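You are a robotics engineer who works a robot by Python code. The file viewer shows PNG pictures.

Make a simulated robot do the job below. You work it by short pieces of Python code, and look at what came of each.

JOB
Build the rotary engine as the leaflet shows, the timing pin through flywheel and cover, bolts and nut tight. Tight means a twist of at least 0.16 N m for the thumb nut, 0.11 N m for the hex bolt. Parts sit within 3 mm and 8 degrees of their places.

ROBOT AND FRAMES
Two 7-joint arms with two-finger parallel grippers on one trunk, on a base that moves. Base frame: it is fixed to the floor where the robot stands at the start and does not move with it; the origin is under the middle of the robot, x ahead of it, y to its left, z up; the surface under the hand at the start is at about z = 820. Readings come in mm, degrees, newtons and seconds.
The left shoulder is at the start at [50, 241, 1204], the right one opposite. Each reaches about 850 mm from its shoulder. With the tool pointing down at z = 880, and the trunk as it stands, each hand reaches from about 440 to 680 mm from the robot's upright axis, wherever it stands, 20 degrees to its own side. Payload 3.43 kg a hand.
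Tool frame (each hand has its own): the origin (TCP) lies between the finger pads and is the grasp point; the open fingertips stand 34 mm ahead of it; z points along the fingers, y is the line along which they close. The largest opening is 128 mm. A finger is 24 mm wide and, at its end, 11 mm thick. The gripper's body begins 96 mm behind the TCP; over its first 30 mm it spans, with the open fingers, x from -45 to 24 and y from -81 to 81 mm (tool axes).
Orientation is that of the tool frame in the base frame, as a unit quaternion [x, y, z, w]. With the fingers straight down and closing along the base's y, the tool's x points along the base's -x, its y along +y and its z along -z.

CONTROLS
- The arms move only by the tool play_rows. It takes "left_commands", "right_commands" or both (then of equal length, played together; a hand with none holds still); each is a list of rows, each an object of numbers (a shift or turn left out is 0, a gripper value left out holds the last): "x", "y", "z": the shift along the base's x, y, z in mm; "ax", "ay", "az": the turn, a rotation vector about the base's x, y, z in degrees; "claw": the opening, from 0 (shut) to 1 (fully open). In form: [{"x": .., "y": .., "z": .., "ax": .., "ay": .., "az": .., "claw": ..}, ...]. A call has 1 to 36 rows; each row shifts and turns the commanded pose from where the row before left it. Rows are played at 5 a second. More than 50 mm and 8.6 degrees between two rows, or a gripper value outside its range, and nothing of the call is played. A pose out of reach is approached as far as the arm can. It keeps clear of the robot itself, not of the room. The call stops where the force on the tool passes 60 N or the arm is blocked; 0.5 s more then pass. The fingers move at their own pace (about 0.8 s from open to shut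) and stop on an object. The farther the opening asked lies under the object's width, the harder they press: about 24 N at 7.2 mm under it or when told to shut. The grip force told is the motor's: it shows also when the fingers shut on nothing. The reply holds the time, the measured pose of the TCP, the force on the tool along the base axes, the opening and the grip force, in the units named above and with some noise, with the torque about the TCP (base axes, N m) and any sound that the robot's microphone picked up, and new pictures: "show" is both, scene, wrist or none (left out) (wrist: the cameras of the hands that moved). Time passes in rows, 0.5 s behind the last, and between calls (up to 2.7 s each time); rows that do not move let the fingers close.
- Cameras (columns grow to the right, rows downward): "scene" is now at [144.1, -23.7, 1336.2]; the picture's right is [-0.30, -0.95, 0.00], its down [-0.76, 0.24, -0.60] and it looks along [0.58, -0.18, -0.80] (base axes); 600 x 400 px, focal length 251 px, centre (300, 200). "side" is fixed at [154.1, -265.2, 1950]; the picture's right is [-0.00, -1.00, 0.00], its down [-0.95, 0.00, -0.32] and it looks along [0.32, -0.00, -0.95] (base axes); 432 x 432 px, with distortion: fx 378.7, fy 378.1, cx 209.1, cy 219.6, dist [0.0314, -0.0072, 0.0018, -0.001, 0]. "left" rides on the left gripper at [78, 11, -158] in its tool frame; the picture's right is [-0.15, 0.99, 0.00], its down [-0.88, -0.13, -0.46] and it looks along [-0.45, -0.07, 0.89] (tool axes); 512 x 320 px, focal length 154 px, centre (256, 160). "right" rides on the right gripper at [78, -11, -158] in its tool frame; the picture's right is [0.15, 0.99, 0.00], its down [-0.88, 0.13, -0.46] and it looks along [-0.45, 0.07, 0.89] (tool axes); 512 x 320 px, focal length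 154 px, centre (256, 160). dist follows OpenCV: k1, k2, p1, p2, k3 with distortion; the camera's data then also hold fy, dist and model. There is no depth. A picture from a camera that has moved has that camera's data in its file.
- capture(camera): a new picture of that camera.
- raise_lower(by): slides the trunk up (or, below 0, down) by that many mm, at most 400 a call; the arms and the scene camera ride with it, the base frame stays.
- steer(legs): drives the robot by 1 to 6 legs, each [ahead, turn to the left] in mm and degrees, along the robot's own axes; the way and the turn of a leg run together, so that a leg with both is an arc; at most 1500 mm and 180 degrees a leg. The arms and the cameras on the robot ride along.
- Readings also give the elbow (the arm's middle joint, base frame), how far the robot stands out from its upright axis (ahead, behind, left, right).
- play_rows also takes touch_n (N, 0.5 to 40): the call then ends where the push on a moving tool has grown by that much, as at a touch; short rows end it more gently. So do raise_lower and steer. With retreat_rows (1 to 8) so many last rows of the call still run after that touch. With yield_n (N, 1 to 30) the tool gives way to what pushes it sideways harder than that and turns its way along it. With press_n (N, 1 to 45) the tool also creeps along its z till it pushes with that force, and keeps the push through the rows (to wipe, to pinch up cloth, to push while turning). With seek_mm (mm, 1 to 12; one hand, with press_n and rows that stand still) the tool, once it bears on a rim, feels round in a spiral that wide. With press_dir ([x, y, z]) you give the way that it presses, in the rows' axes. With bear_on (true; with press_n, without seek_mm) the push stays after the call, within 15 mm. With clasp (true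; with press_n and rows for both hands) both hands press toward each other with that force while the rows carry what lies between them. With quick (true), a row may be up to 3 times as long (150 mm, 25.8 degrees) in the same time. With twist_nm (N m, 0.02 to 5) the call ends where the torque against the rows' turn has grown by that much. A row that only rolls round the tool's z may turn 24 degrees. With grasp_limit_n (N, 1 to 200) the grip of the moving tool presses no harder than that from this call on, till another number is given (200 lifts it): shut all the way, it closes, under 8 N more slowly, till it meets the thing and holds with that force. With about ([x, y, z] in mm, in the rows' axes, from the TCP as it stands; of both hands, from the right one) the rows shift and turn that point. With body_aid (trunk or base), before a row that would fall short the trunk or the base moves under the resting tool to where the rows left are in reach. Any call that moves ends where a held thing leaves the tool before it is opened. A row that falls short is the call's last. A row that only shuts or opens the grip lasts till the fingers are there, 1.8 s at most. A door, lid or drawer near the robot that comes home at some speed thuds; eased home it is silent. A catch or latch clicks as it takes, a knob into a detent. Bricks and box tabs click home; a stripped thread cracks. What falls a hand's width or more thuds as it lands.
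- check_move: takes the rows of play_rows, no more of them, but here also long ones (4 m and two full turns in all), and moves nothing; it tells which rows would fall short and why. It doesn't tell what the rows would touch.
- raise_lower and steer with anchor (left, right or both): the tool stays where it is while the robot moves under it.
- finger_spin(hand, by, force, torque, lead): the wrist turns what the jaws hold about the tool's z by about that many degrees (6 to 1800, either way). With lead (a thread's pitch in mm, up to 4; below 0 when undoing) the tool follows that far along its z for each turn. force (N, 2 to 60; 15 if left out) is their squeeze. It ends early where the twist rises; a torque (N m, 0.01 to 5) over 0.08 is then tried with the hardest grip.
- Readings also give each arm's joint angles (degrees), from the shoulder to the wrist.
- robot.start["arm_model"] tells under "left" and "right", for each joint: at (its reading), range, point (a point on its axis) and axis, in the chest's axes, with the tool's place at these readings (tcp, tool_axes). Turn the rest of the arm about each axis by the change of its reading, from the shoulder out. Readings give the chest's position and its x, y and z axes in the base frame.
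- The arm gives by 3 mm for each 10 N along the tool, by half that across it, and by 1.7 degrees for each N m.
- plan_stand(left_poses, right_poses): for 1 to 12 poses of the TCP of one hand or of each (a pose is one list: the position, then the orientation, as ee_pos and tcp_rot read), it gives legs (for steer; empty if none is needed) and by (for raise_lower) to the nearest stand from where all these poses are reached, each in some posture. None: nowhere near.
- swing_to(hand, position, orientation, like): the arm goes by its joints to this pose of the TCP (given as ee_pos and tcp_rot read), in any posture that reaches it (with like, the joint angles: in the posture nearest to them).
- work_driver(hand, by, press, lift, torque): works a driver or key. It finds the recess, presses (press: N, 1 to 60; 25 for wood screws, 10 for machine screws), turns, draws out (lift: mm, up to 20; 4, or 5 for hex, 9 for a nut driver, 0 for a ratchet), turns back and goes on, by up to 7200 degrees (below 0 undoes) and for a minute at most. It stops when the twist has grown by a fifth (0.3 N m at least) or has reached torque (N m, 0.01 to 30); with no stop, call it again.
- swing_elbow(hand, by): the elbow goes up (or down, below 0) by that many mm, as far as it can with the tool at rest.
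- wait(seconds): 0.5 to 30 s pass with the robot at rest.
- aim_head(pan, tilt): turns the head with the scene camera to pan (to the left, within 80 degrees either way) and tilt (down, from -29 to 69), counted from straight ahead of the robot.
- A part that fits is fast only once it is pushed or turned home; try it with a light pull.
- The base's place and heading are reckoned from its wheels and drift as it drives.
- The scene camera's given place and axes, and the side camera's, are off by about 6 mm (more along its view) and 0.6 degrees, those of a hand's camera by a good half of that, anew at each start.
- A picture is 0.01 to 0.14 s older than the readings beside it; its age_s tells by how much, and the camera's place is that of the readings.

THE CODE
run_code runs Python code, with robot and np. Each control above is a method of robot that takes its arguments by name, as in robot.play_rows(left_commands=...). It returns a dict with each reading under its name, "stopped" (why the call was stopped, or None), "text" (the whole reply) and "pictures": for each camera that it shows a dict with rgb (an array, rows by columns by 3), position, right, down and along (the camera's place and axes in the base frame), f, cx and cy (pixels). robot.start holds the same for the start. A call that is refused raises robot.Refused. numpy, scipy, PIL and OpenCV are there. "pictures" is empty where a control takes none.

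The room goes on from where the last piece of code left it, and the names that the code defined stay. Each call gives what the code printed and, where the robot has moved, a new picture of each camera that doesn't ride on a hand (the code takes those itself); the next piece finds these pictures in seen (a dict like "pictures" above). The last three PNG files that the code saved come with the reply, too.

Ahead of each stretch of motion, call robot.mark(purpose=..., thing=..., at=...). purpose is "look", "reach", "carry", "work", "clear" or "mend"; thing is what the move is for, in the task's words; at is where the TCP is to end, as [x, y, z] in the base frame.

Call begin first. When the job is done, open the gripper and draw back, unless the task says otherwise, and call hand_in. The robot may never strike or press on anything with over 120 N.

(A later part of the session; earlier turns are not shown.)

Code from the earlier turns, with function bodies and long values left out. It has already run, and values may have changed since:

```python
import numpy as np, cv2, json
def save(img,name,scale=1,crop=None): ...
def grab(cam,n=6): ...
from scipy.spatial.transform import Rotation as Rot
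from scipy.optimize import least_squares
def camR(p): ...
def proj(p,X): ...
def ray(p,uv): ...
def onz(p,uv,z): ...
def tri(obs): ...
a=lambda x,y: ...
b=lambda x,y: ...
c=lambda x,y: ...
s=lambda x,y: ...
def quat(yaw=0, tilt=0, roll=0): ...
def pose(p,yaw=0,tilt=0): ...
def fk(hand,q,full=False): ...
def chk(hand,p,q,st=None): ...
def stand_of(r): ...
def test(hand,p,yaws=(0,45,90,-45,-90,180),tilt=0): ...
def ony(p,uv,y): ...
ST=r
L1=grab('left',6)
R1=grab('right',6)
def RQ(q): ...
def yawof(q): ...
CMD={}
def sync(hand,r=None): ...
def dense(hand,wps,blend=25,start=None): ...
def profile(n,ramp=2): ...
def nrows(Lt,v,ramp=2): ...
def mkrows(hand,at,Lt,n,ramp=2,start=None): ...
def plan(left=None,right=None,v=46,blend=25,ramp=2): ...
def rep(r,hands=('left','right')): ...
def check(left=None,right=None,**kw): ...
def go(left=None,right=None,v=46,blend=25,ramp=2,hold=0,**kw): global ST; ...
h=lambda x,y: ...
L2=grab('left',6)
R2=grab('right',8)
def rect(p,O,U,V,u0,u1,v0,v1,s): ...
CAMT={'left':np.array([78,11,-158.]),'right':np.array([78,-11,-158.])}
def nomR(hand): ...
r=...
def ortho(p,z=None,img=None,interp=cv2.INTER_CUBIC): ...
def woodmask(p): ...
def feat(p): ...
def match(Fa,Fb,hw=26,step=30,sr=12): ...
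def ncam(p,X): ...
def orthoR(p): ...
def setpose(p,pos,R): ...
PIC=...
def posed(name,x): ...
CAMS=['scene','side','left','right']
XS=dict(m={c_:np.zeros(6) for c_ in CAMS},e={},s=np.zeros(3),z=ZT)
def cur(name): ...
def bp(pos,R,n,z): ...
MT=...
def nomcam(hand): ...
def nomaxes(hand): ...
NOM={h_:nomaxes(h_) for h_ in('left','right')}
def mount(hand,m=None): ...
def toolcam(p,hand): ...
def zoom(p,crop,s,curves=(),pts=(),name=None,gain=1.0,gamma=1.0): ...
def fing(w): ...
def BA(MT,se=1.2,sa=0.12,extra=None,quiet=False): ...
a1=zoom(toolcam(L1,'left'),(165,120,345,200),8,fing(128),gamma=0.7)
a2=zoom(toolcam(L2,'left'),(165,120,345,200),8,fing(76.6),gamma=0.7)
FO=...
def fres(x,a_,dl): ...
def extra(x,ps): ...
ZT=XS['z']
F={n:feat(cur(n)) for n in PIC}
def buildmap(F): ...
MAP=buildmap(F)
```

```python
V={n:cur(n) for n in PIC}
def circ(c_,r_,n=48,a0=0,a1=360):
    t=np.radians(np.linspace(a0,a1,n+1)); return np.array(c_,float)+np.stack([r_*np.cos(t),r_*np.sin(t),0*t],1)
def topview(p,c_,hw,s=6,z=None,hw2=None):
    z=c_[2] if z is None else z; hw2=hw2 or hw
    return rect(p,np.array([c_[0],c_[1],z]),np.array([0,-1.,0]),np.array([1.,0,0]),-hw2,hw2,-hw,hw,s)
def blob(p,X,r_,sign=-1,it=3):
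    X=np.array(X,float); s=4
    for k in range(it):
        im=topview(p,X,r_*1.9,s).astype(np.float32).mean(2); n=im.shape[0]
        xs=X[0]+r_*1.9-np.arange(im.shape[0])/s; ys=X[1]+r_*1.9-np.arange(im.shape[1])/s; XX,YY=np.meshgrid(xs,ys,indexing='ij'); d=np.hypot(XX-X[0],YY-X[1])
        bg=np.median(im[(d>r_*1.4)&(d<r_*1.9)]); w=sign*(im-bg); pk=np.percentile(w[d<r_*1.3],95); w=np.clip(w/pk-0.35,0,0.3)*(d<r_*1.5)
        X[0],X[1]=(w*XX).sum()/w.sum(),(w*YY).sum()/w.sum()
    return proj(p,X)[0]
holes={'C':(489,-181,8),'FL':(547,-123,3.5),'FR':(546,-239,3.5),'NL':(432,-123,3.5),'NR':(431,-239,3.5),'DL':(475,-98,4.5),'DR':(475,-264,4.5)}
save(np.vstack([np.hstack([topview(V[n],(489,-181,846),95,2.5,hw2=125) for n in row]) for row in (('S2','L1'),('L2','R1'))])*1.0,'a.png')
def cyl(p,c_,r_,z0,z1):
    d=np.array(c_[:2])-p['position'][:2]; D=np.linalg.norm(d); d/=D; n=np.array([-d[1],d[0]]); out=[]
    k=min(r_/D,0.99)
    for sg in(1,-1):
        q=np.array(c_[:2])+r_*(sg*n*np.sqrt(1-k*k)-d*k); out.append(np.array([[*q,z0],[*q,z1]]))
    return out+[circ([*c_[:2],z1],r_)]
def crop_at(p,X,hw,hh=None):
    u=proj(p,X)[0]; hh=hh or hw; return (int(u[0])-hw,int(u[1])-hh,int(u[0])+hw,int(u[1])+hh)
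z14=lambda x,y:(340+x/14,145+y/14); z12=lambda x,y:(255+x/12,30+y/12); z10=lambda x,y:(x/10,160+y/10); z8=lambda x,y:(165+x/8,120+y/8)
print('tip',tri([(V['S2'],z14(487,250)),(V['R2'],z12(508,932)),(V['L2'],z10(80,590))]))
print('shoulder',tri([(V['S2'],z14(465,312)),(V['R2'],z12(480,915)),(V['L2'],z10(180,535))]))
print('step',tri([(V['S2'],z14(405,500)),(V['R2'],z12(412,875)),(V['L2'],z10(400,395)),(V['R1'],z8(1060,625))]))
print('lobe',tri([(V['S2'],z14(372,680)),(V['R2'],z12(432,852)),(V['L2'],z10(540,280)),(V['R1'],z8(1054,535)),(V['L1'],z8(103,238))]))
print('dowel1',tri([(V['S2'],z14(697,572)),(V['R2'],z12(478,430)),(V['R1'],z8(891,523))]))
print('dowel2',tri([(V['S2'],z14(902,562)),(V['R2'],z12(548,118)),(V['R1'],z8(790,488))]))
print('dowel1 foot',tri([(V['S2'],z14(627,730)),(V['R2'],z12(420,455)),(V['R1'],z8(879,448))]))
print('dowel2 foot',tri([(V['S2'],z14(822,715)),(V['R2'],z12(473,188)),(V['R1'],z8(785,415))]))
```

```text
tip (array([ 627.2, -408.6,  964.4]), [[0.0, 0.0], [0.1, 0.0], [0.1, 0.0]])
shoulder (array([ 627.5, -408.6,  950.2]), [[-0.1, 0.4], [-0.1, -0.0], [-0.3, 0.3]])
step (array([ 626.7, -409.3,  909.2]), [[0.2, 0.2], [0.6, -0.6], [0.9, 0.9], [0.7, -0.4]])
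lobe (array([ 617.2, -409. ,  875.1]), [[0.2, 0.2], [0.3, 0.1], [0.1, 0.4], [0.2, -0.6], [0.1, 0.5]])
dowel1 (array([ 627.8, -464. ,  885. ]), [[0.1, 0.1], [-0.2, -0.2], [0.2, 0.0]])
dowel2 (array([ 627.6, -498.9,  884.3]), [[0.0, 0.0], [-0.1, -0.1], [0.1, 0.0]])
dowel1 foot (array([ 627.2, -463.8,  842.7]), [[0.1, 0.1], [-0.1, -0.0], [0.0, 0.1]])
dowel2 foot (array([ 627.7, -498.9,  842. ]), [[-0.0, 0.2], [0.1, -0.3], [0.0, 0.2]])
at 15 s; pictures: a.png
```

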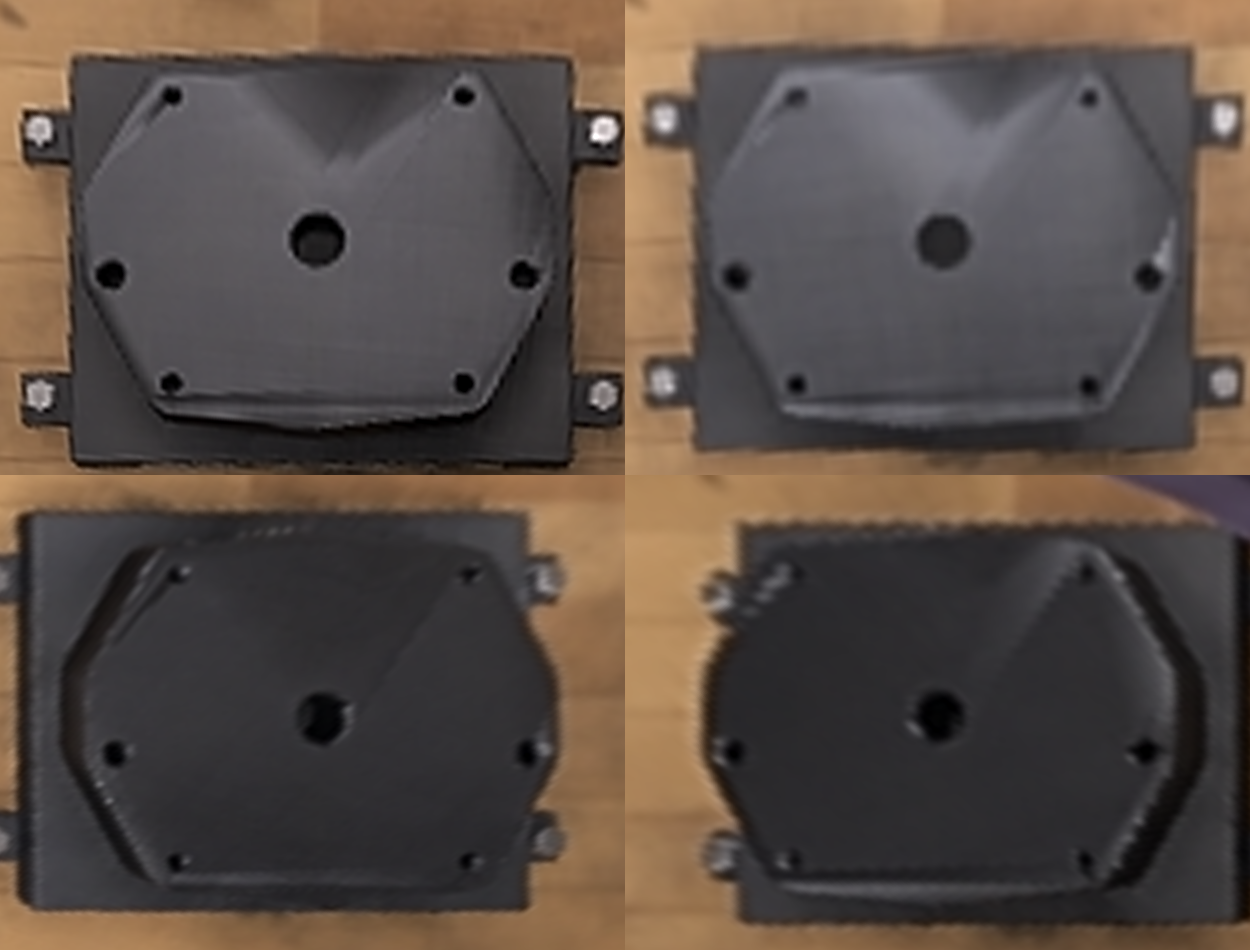

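```python
holes={'C':(489,-183,10),'FL':(547,-125,4),'FR':(546,-241,4),'NL':(432,-124,4),'NR':(431,-241,4),'DL':(475,-100,5.5),'DR':(475,-265,5.5)}
H={}
for k,(x,y,r_) in holes.items():
    obs=[(V[n],blob(V[n],(x,y,843.5),r_)) for n in ('S2','L1','S0','L0','D0','L2','R1') if not(n in('L0',) and k in('FR','DR')) and not (n=='R1' and k=='FL')]
    X,e=tri(obs); H[k]=X; print(k,X,e)
def shaft_curves(p,c_,dz=0):
    x,y=c_
    return cyl(p,(x-10,y),20,843+dz,875+dz)+cyl(p,(x,y),10,875+dz,909+dz)+cyl(p,(x,y),8,909+dz,950+dz)+cyl(p,(x,y),4,950+dz,964.4+dz)
SH=(627.3,-408.8)
ims=[zoom(V['S2'],(345,150,395,215),12,shaft_curves(V['S2'],SH)),zoom(V['R2'],(265,70,315,135),12,shaft_curves(V['R2'],SH))]
save(np.hstack(ims),'a.png')
save(np.hstack([topview(V[n],(627.3,-408.8,950),18,18) for n in('R2','S2')]),'b.png')
```

```text
C [ 487.4 -183.1  847.6] [[0.1, 0.1], [-0.0, 0.1], [-0.0, 0.0], [0.0, 0.1], [0.1, 0.1], [0.1, 0.1], [0.2, -0.0]]
FL [ 544.2 -124.   847.3] [[-0.2, 0.2], [0.1, -0.1], [0.3, -0.2], [-0.1, -0.0], [-0.1, 0.1], [0.3, 0.4]]
FR [ 544.4 -241.4  847.3] [[0.1, 0.2], [0.0, 0.0], [0.0, -0.0], [0.1, 0.0], [0.1, -0.1], [0.0, 0.3]]
NL [ 429.7 -124.9  847.5] [[0.2, -0.2], [-0.0, -0.2], [-0.0, 0.2], [0.1, -0.2], [0.1, 0.1], [-0.0, 0.2], [0.0, 0.5]]
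NR [ 429.8 -241.4  847.3] [[0.0, 0.2], [0.0, 0.2], [-0.0, 0.2], [0.0, 0.0], [0.1, 0.0], [-0.4, -0.1], [-0.1, 0.2]]
DL [ 473.2 -100.8  847.4] [[0.1, 0.2], [-0.1, 0.1], [-0.1, 0.2], [0.1, -0.0], [0.1, 0.1], [0.1, 0.3], [0.3, 0.1]]
DR [ 473.2 -265.2  847.2] [[-0.1, 0.1], [-0.1, 0.1], [0.1, 0.1], [-0.1, -0.0], [0.0, 0.2], [0.1, -0.1]]
at 15 s; pictures: a.png, b.png
```

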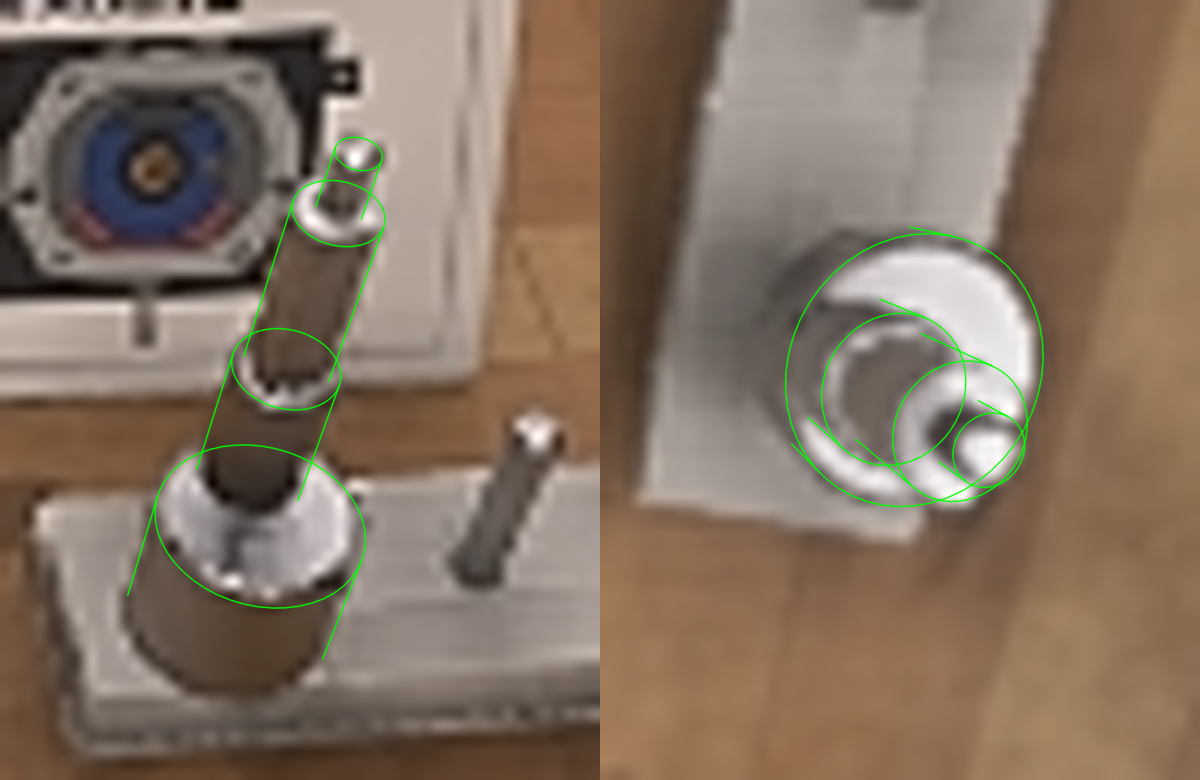

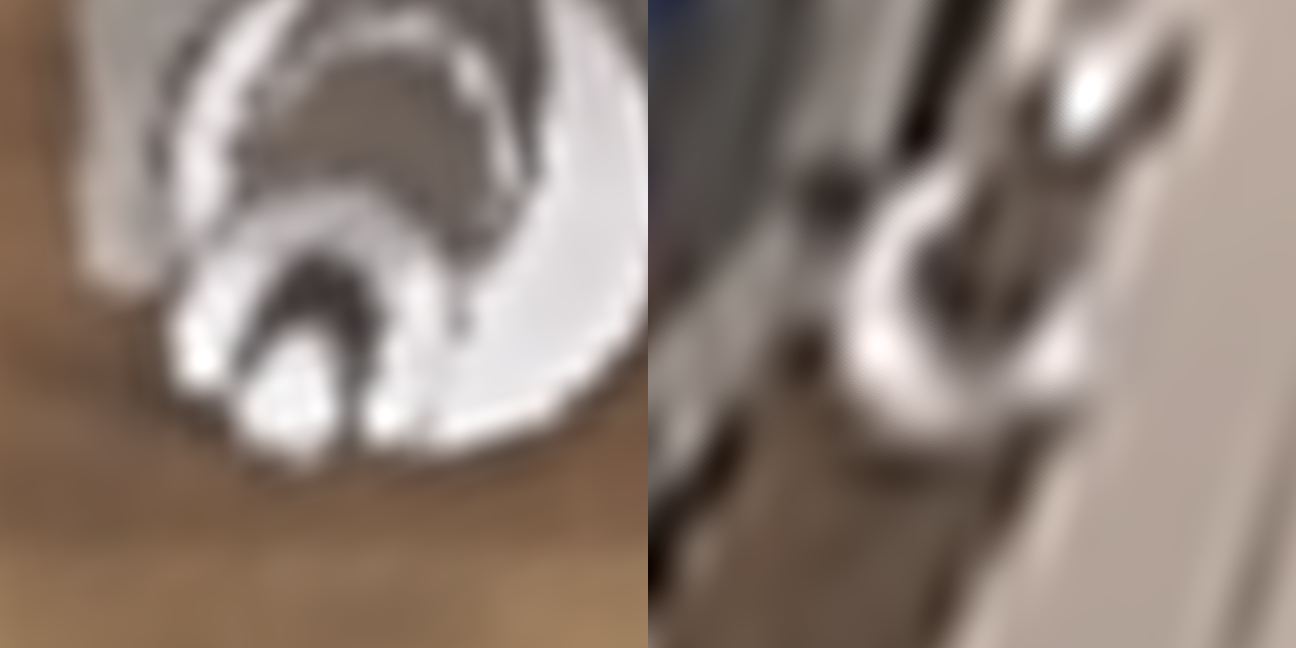

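```python
LOG=[]
def toolpose(p,hand):
    mp,mR=mount(hand); R=orthoR(p).T@mR; return np.asarray(p['position'])-R@mp,Rot.from_matrix(R)
def mounted(p,cam):
    R=orthoR(p); m=XS['m'][cam]; return setpose(p,np.array(p['position'],float)+R.T@m[:3],cv2.Rodrigues(np.radians(m[3:]))[0].T@R)
def localize(p,se=1.0,sa=0.1,sr=4,marks=None):
    pos0,R0_=np.array(p['position'],float),orthoR(p); e=np.zeros(6); mp=MAP['p']
    def ps(e): return pos0+e[:3],R0_@cv2.Rodrigues(np.radians(e[3:]))[0].T
    for it in range(2):
        M=match(feat(setpose(p,*ps(e))),MAP,hw=20,step=20,sr=sr if it==0 else 0)
        if len(M)<4: print('few matches',len(M)); return p,e,np.ones(6)*9,len(M)
        Xm=bp(mp['position'],camR(mp),M[:,2:4],ZT); W=M[:,4:].reshape(-1,2,2)
        def f(e):
            r_=np.einsum('nij,nj->ni',W,bp(*ps(e),M[:,:2],ZT)-Xm)*0.5; s2=(r_**2).sum(1,keepdims=True)
            return np.r_[(r_*np.sqrt(np.log1p(s2)/(s2+1e-12))).ravel(),e/np.array([se]*3+[sa]*3)]
        s_=least_squares(f,e); e=s_.x
    sd=np.sqrt(np.diag(np.linalg.inv(s_.jac.T@s_.jac)))
    return setpose(p,*ps(e)),e,sd,len(M)
def look(hand,n=6,upd=True,name=None):
    raw=grab(hand,n); p0=mounted(raw,hand); p,e,sd,nm=localize(p0); T,R=toolpose(p,hand); z=R.as_matrix()[:,2]
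    print('look',hand,'TCP',np.round(T,2).tolist(),'yaw %.2f'%yawof(R),'lean',np.round(np.degrees(z[:2]),2).tolist(),'| vs cmd',np.round(T-CMD[hand]['p'],2).tolist(),'vs reading',np.round(T-ST[hand+'_ee_pos'],1).tolist(),'e',np.round(e,2).tolist(),'sd',np.round(sd[:3],2).tolist(),nm)
    p['T']=T; p['TR']=R; LOG.append(dict(hand=hand,raw=raw,p=p,cmd=dict(CMD[hand]),st={k:v for k,v in ST.items() if k!='pictures'}))
    if upd: CMD[hand]['p']=T; CMD[hand]['R']=R
    if name: save(p['rgb'],name,2.5)
    return p
ST=r
pL=look('left'); pR=look('right')
robot.mark(purpose='reach',thing='eccentric shaft',at=[626.5,-408.8,946])
r=go(right=[([626.5,-408.8,1018],quat(90)),([626.5,-408.8,946],quat(90),0.27)],v=30,blend=15)
p=look('right',name='r.png')
zoom(p,(226,110,286,180),16,shaft_curves(p,SH),name='a.png'); save(topview(p,(627.3,-408.8,950),18,20),'b.png')
```

```text
look left TCP [620.59, 133.78, 1028.46] yaw -9.89 lean [0.06, -0.17] | vs cmd [0.59, 3.78, -1.54] vs reading [0.3, 2.4, 1.3] e [0.88, 0.18, -0.29, -0.02, 0.01, 0.08] sd [0.1, 0.08, 0.05] 493
look right TCP [674.65, -350.07, 1025.56] yaw 89.90 lean [-0.05, -0.3] | vs cmd [-0.35, -0.07, 0.56] vs reading [2.1, 0.4, 1.0] e [-0.16, 0.34, 0.66, -0.01, 0.04, -0.02] sd [0.2, 0.24, 0.16] 202
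t 17.0 stopped: None
  right [625.6, -408.5, 945.1] err [-0.9  0.3 -0.9] yaw 89.8 lean [0.1 0.4] F [0.5, 1.1, 0.5] T [-0.03, 0.01, 0.02] w 34.2 g 0.1 q [73, 57, -73, 105, 82, -94, -31]
  * right joints allow a turn about the tool's z of : [200.0, -140.0]
look right TCP [627.46, -409.17, 945.88] yaw 89.86 lean [0.1, 0.28] | vs cmd [0.96, -0.37, -0.12] vs reading [1.9, -0.7, 0.8] e [0.19, -0.47, -0.39, 0.03, 0.14, -0.05] sd [0.22, 0.24, 0.15] 155
at 17 s; pictures: scene, side, r.png, a.png, b.png
```

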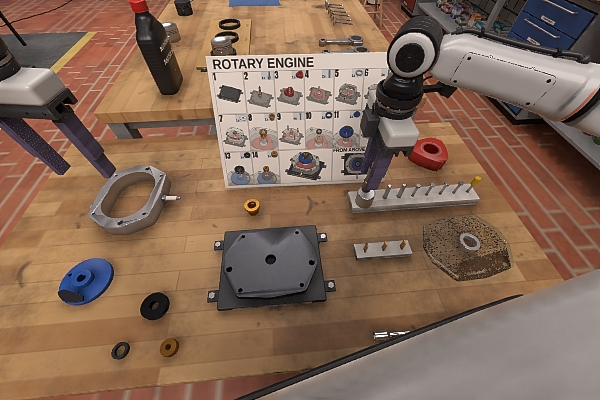

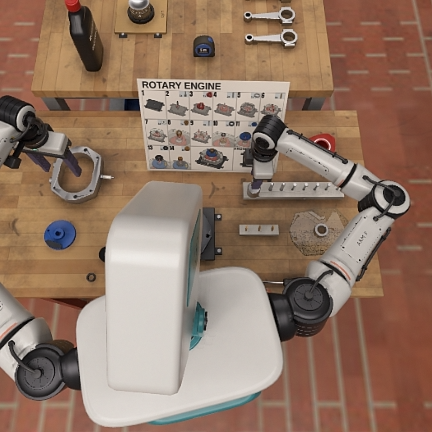

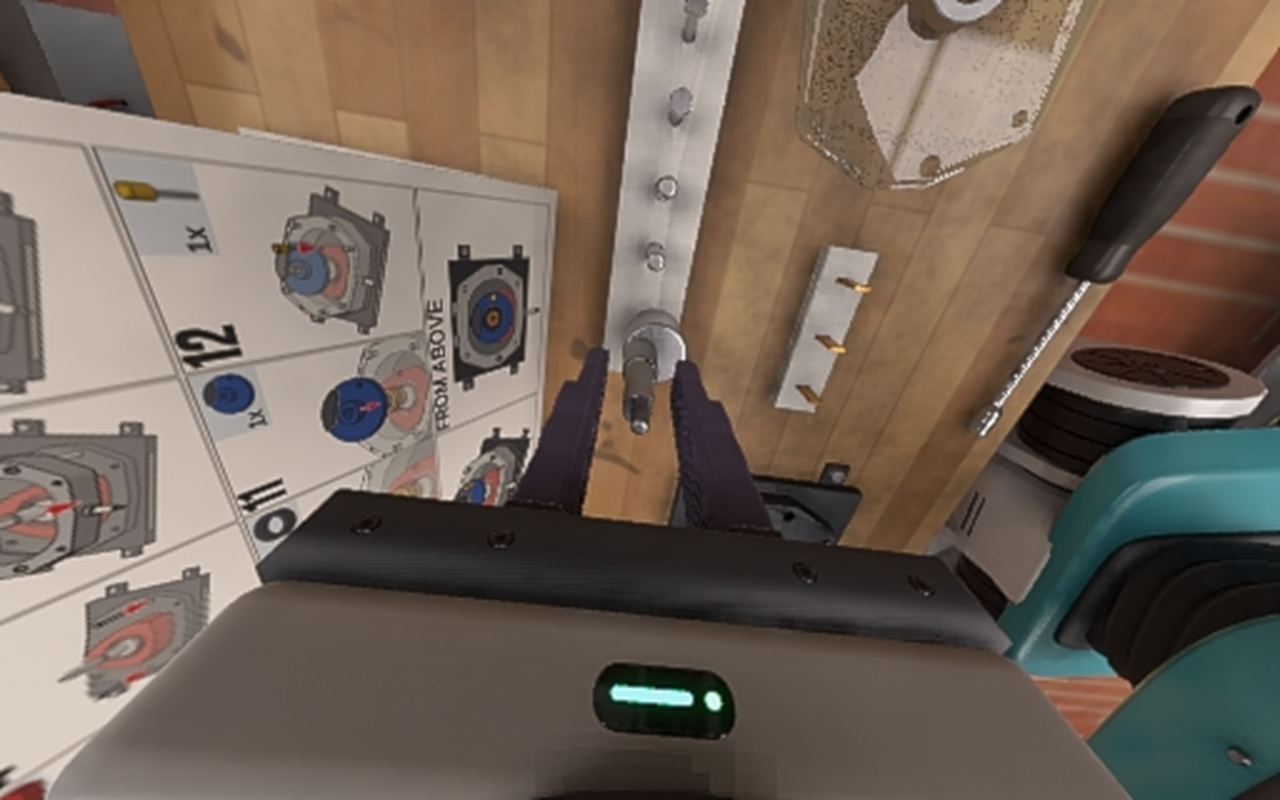

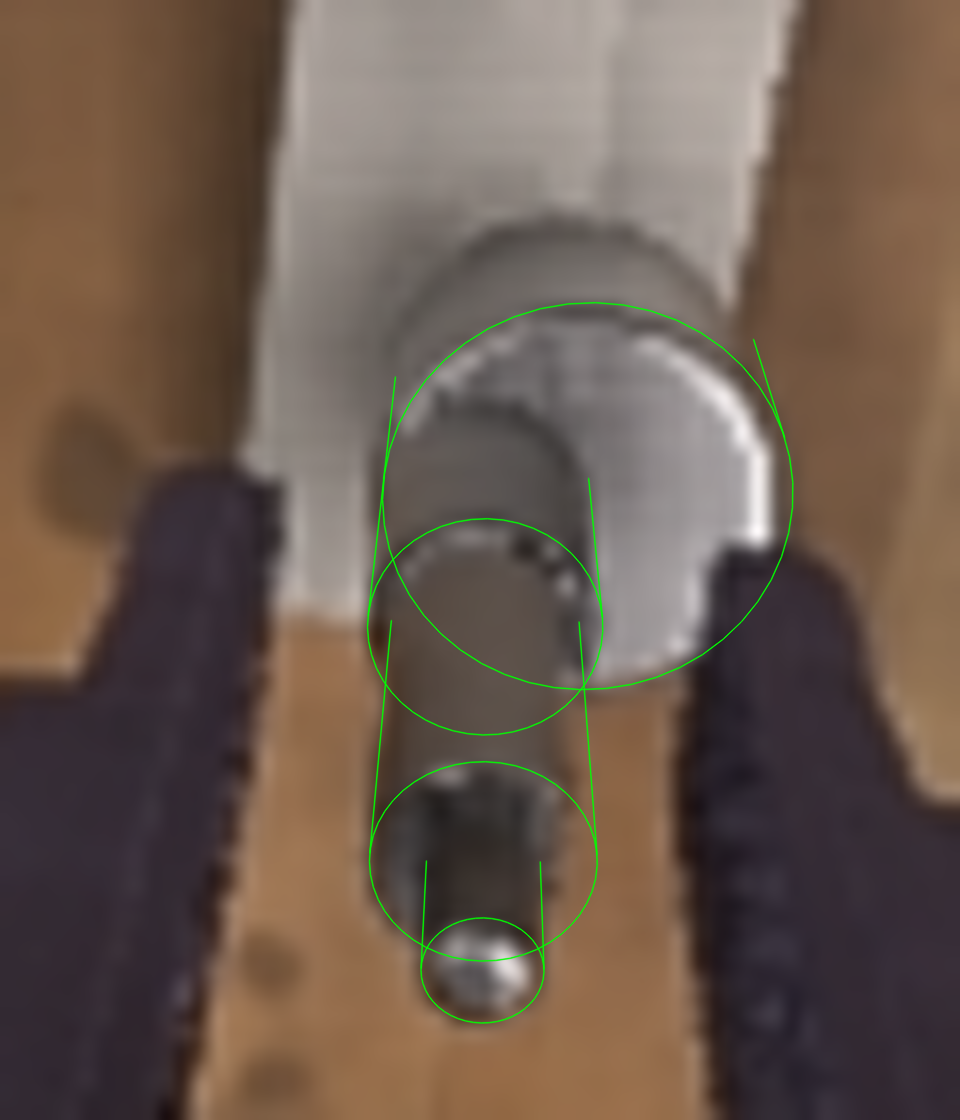

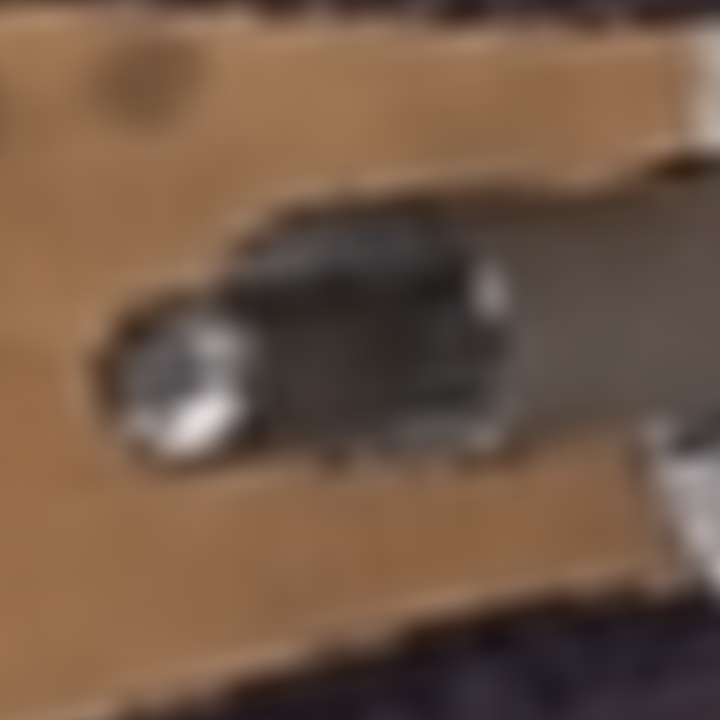

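```python
def grip(hand,c_,p=None,q=None,**kw):
    global ST
    row={'claw':float(c_)}; rows=[]
    if p is not None:
        R=CMD[hand]['R'] if q is None else RQ(q); d=np.array(p,float)-CMD[hand]['p']; rv=(R*CMD[hand]['R'].inv()).as_rotvec(degrees=True)
        rows.append(dict(x=float(d[0]),y=float(d[1]),z=float(d[2]),ax=float(rv[0]),ay=float(rv[1]),az=float(rv[2]))); CMD[hand]['p']=np.array(p,float); CMD[hand]['R']=R
    rows.append(row)
    r=robot.play_rows(**{hand+'_commands':rows},**kw); ST=r; CMD[hand]['c']=c_; rep(r,[hand]); return r
r=grip('right',0,[628.5,-408.9,946],quat(90))
p=look('right',upd=False)
zoom(p,(226,110,286,180),12,shaft_curves(p,SH),name='a.png')
```

```text
t 17.8 stopped: None
  right [627.6, -409.0, 946.3] err [-0.9 -0.1  0.3] yaw 90.3 lean [ 0.  -0.2] F [0.5, -0.5, -0.2] T [-0.06, -0.02, 0.01] w 13.0 g 24.3 q [74, 56, -74, 105, 82, -95, -31]
  * right joints allow a turn about the tool's z of : [200.0, -140.0]
look right TCP [628.78, -408.95, 946.04] yaw 90.38 lean [0.03, -0.23] | vs cmd [0.28, -0.05, 0.04] vs reading [1.2, 0.1, -0.3] e [0.22, -0.25, 0.65, 0.02, -0.04, -0.05] sd [0.24, 0.24, 0.17] 150
at 18 s; pictures: scene, side, a.png
```

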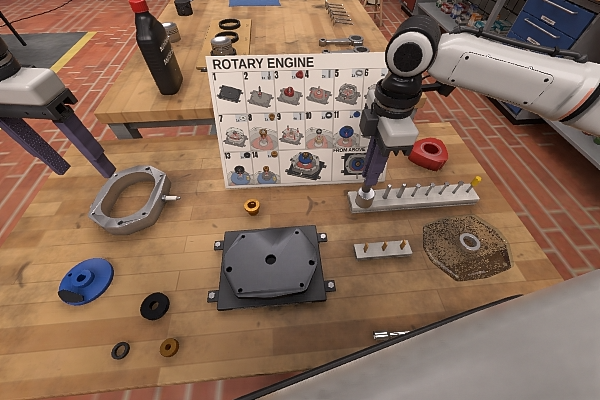

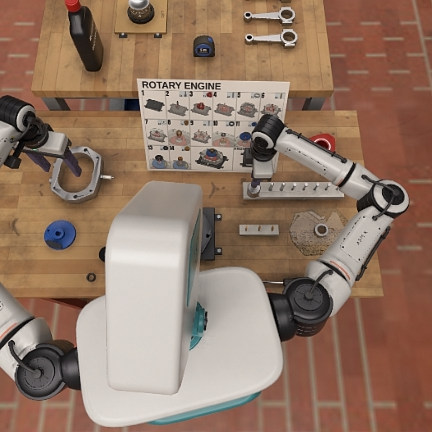

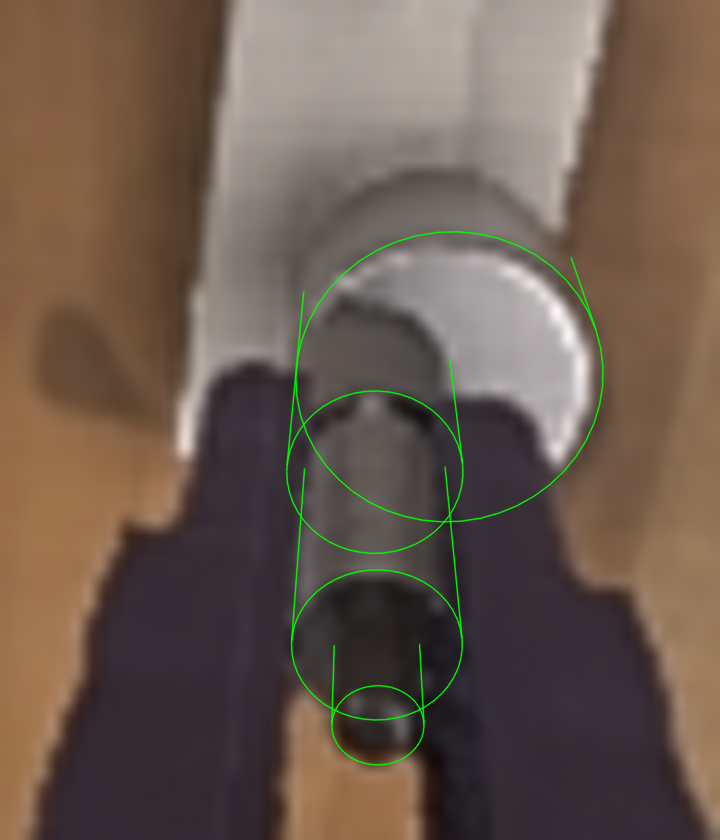

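```python
CC=np.array([487.3,-183.0,847.4])
CMD['right']['p']=p['T']; 
off=np.array([628.78-627.4,-408.95+408.8,0])
robot.mark(purpose='carry',thing='eccentric shaft',at=[488.7,-183.1,951])
r=go(right=[([628.8,-408.9,965],quat(90.2))],v=12,ramp=1) if False else None
r=go(right=[([628.8,-408.9,1000],quat(90.1)),(CC*[1,1,0]+off+[0,0,1000],quat(90)),(CC*[1,1,0]+off+[0,0,982],quat(90))],v=30,blend=18,ramp=3)
p=look('right',name='r.png')
Sx=mounted(grab('scene',4),'scene'); Sx['position']=Sx['position']+XS['e']['S2'][:3]
def sc(n=4):
    q=mounted(grab('scene',n),'scene'); return localize(q,se=1.5,sa=0.15)[0]
Sx=sc()
dz=p['T'][2]-946; ax_=(p['T']-off)[:2]
cv_=lambda q:shaft_curves(q,ax_,dz)+[circ(CC,10)]
save(np.hstack([zoom(p,(226,100,286,180),11,cv_(p)),zoom(Sx,crop_at(Sx,CC+[0,0,30],30,40),11,cv_(Sx))]),'a.png')
```

```text
t 21.3 stopped: None
  right [486.9, -183.5, 982.6] err [-1.8 -0.4  0.6] yaw 90.3 lean [ 0.2 -0.2] F [0.2, 1.0, -4.8] T [0.0, -0.03, -0.02] w 13.0 g 24.3 q [85, 20, -82, 112, 88, -98, 13]
  * right joints allow a turn about the tool's z of : [160.0, -180.0]
look right TCP [487.91, -182.61, 982.62] yaw 90.39 lean [0.1, -0.21] | vs cmd [-0.77, 0.54, 0.62] vs reading [1.0, 0.9, 0.0] e [-0.15, -0.54, -1.08, 0.08, 0.05, 0.06] sd [0.2, 0.22, 0.1] 241
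at 21 s; pictures: scene, side, r.png, a.png
```

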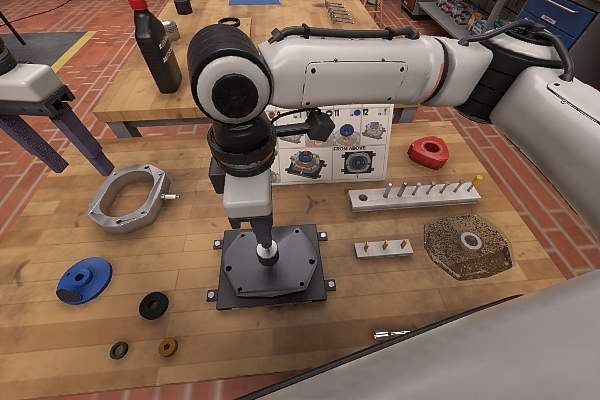

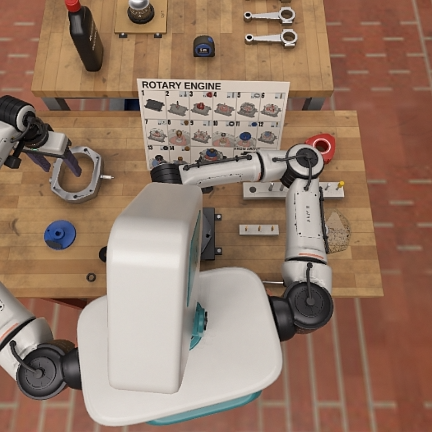

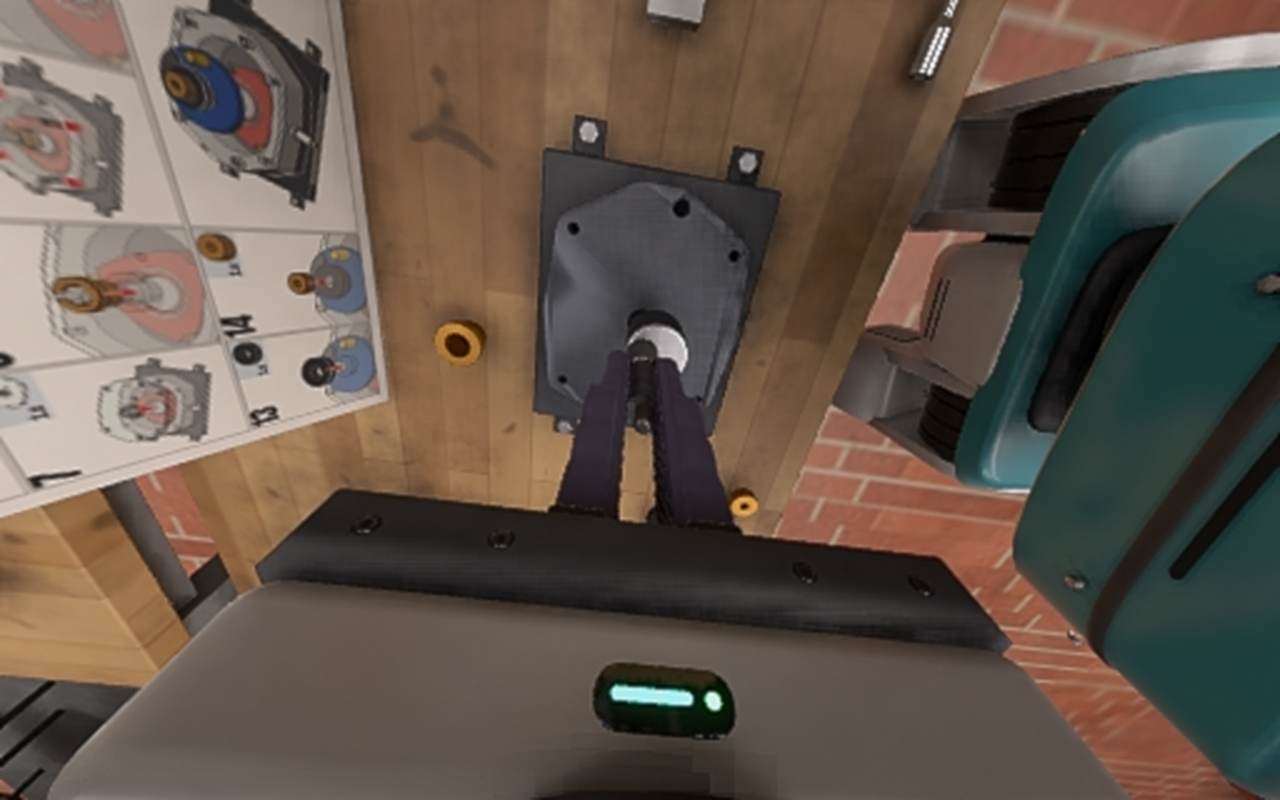

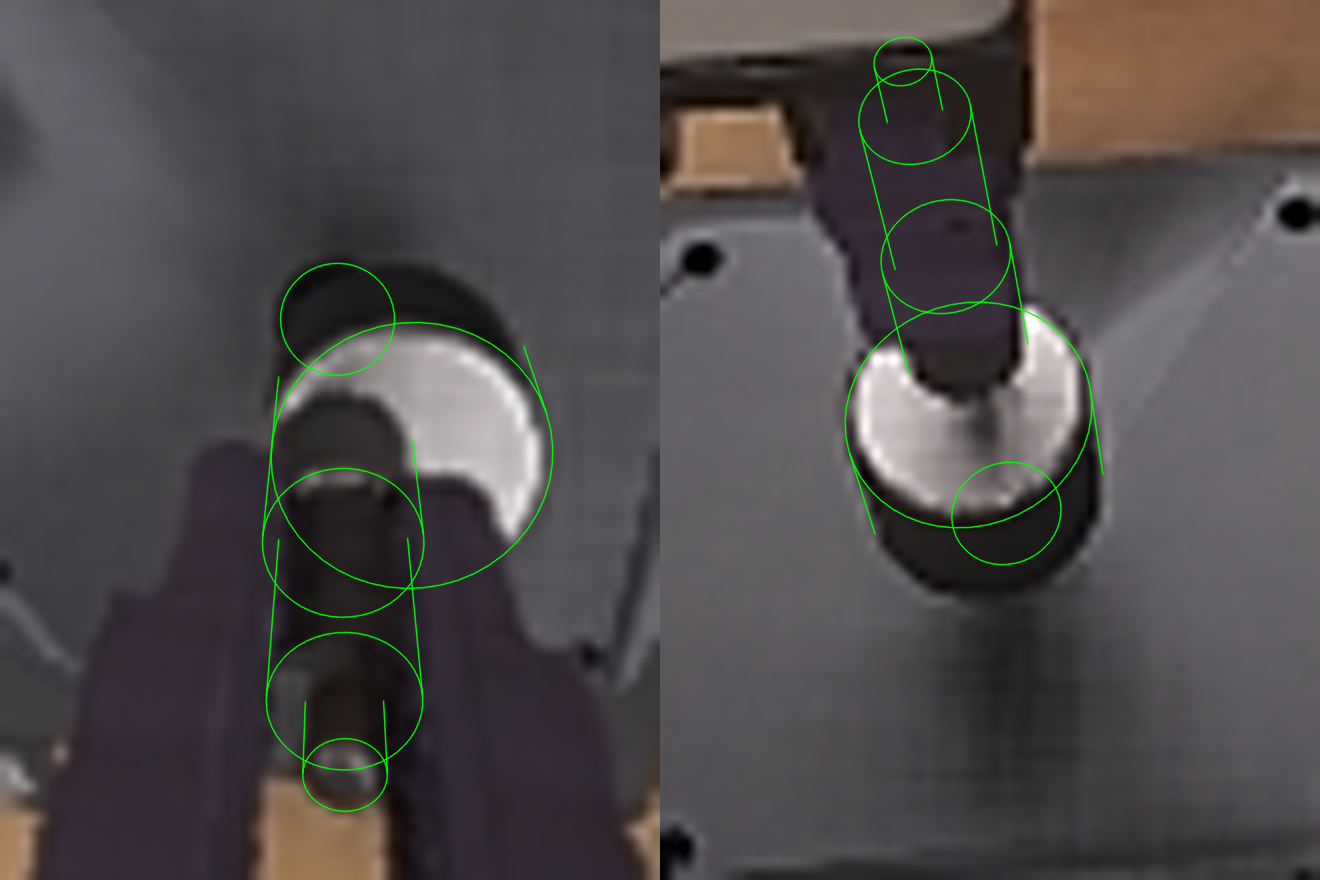

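```python
ds=[]
for k in('DR','FR','NR','FL'):
    u=blob(p,H[k]*[1,1,0]+[0,0,847.4],holes[k][2]); X=onz(p,u,847.4); ds.append(X-H[k]); print(k,np.round(X-H[k],2).tolist())
d=np.mean(ds,0)*[1,1,0]*0.5
tg=CC*[1,1,0]+off+d
r=go(right=[(tg+[0,0,976],None),(tg+[0,0,947],None)],v=4,ramp=1,touch_n=8)
p=look('right',upd=False)
```

```text
DR [0.02, -0.16, 0.18]
FR [0.15, 0.21, 0.07]
NR [-0.06, 0.15, 0.1]
FL [0.17, -1.23, 0.14]
t 23.9 stopped: stopped in row 10 (right hand): the force on the tool changed by as much as was asked; the commanded pose now lies on the row's line, as far along as the tool got
  right [489.1, -183.4, 951.4] err [ 0.4 -0.1  4.4] yaw 90.3 lean [ 0.  -0.2] F [-0.4, -0.6, -2.4] T [0.01, 0.01, 0.0] w 13.0 g 23.7 q [82, 21, -84, 112, 84, -95, 12]
  * right joints allow a turn about the tool's z of : [160.0, -180.0]
  * stopped in row 10 (right hand) : the force on the tool changed by as much as was asked; the commanded pose now lies on the row's line, as far along as the tool got
look right TCP [488.84, -183.29, 952.23] yaw 90.42 lean [0.05, -0.23] | vs cmd [-0.26, 0.11, 0.83] vs reading [-0.3, 0.1, 0.8] e [0.07, -0.76, 0.75, 0.02, -0.0, 0.1] sd [0.19, 0.21, 0.11] 211
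at 24 s; pictures: scene, side
```

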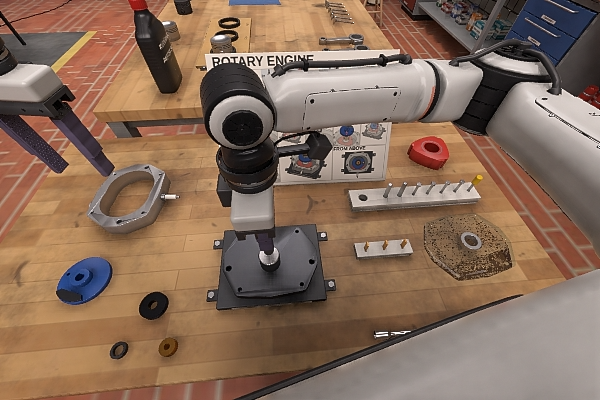

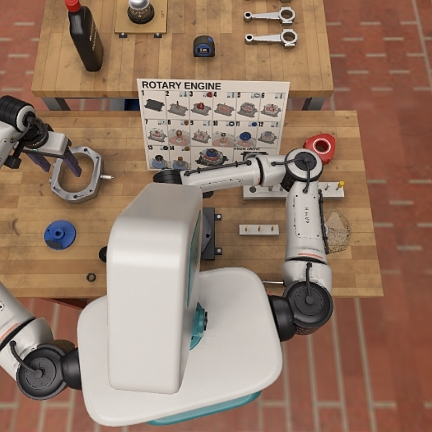

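```python
CMD['right']['p']=p['T']; CMD['right']['R']=p['TR']
Sx=sc(6)
save(np.vstack([np.hstack([topview(q,(782,-642,851),75,4) for q in row]) for row in ((V['S2'],V['L1']),(V['D0'],V['S0']))]),'a.png')
```

```text
at 24 s; pictures: a.png
```

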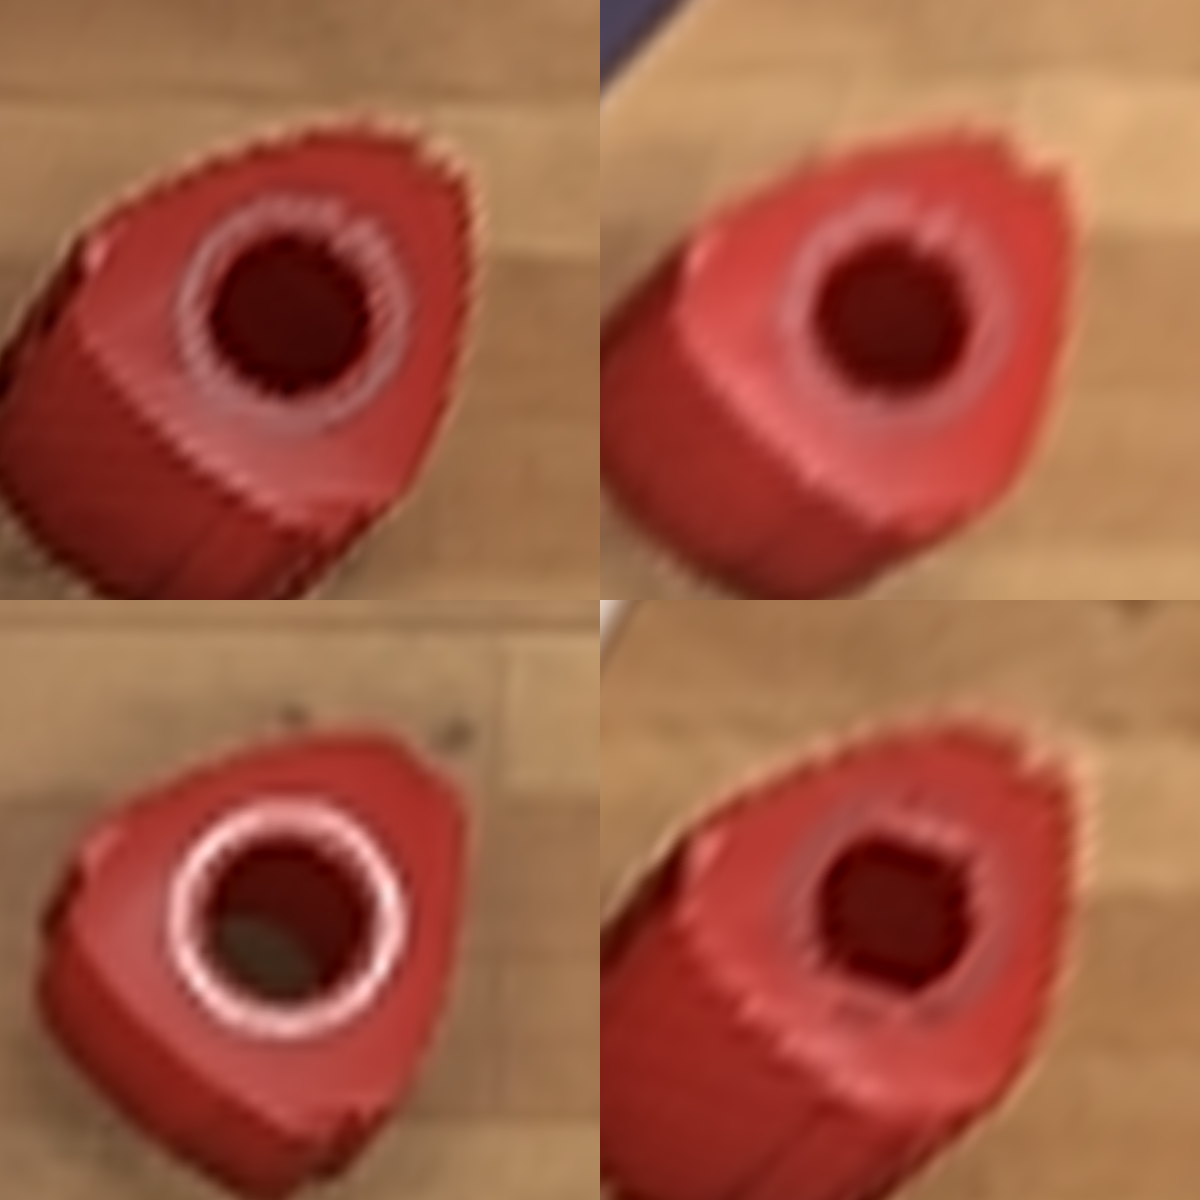

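```python
robot.mark(purpose='clear',thing='eccentric shaft',at=[489,-183,952])
r=grip('right',0.3)
RC=np.array([777,-638.3]); RA=-42.7
def dirv(a_): return np.array([np.cos(np.radians(a_)),np.sin(np.radians(a_))])
g=RC+6*dirv(RA)
W=[([492,-235,1000],quat(88),0.45),([630,-520,1000],quat(62),0.8),([*g,950],quat(RA+90),0.95),([*g,900],quat(RA+90),0.95)]
check(right=W,blend=45)
robot.mark(purpose='reach',thing='rotor',at=[*g,858])
r=go(right=W,blend=45)
p=look('right',name='r.png')
save(topview(p,(*RC,853),75,6),'a.png')
Sx=sc(6); zoom(Sx,crop_at(Sx,CC+[0,0,50],35,45),10,shaft_curves(Sx,CC[:2],6),name='b.png')
```

```text
t 24.4 stopped: None
  right [489.2, -183.3, 951.4] err [ 0.4 -0.  -0.8] yaw 90.3 lean [ 0.  -0.2] F [-0.1, 0.6, -0.6] T [0.03, 0.03, 0.02] w 38.0 g 0.0 q [82, 21, -84, 112, 84, -95, 12]
  * right joints allow a turn about the tool's z of : [160.0, -180.0]
rows 16
every row is in reach
t 28.1 stopped: None
  right [780.5, -642.1, 900.9] err [-0.9  0.3  0.9] yaw 47.2 lean [0.1 0.3] F [0.7, 0.6, -0.1] T [-0.02, -0.03, 0.0] w 121.0 g 0.0 q [78, 50, -76, 38, 82, -86, -47]
  * right joints allow a turn about the tool's z of : [220.0, -120.0]
look right TCP [782.5, -642.92, 900.94] yaw 47.09 lean [0.09, 0.19] | vs cmd [1.09, -0.56, 0.94] vs reading [2.0, -0.8, 0.0] e [0.61, -0.26, -0.75, 0.04, -0.09, -0.02] sd [0.28, 0.21, 0.24] 115
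at 28 s; pictures: scene, side, r.png, a.png, b.png
```

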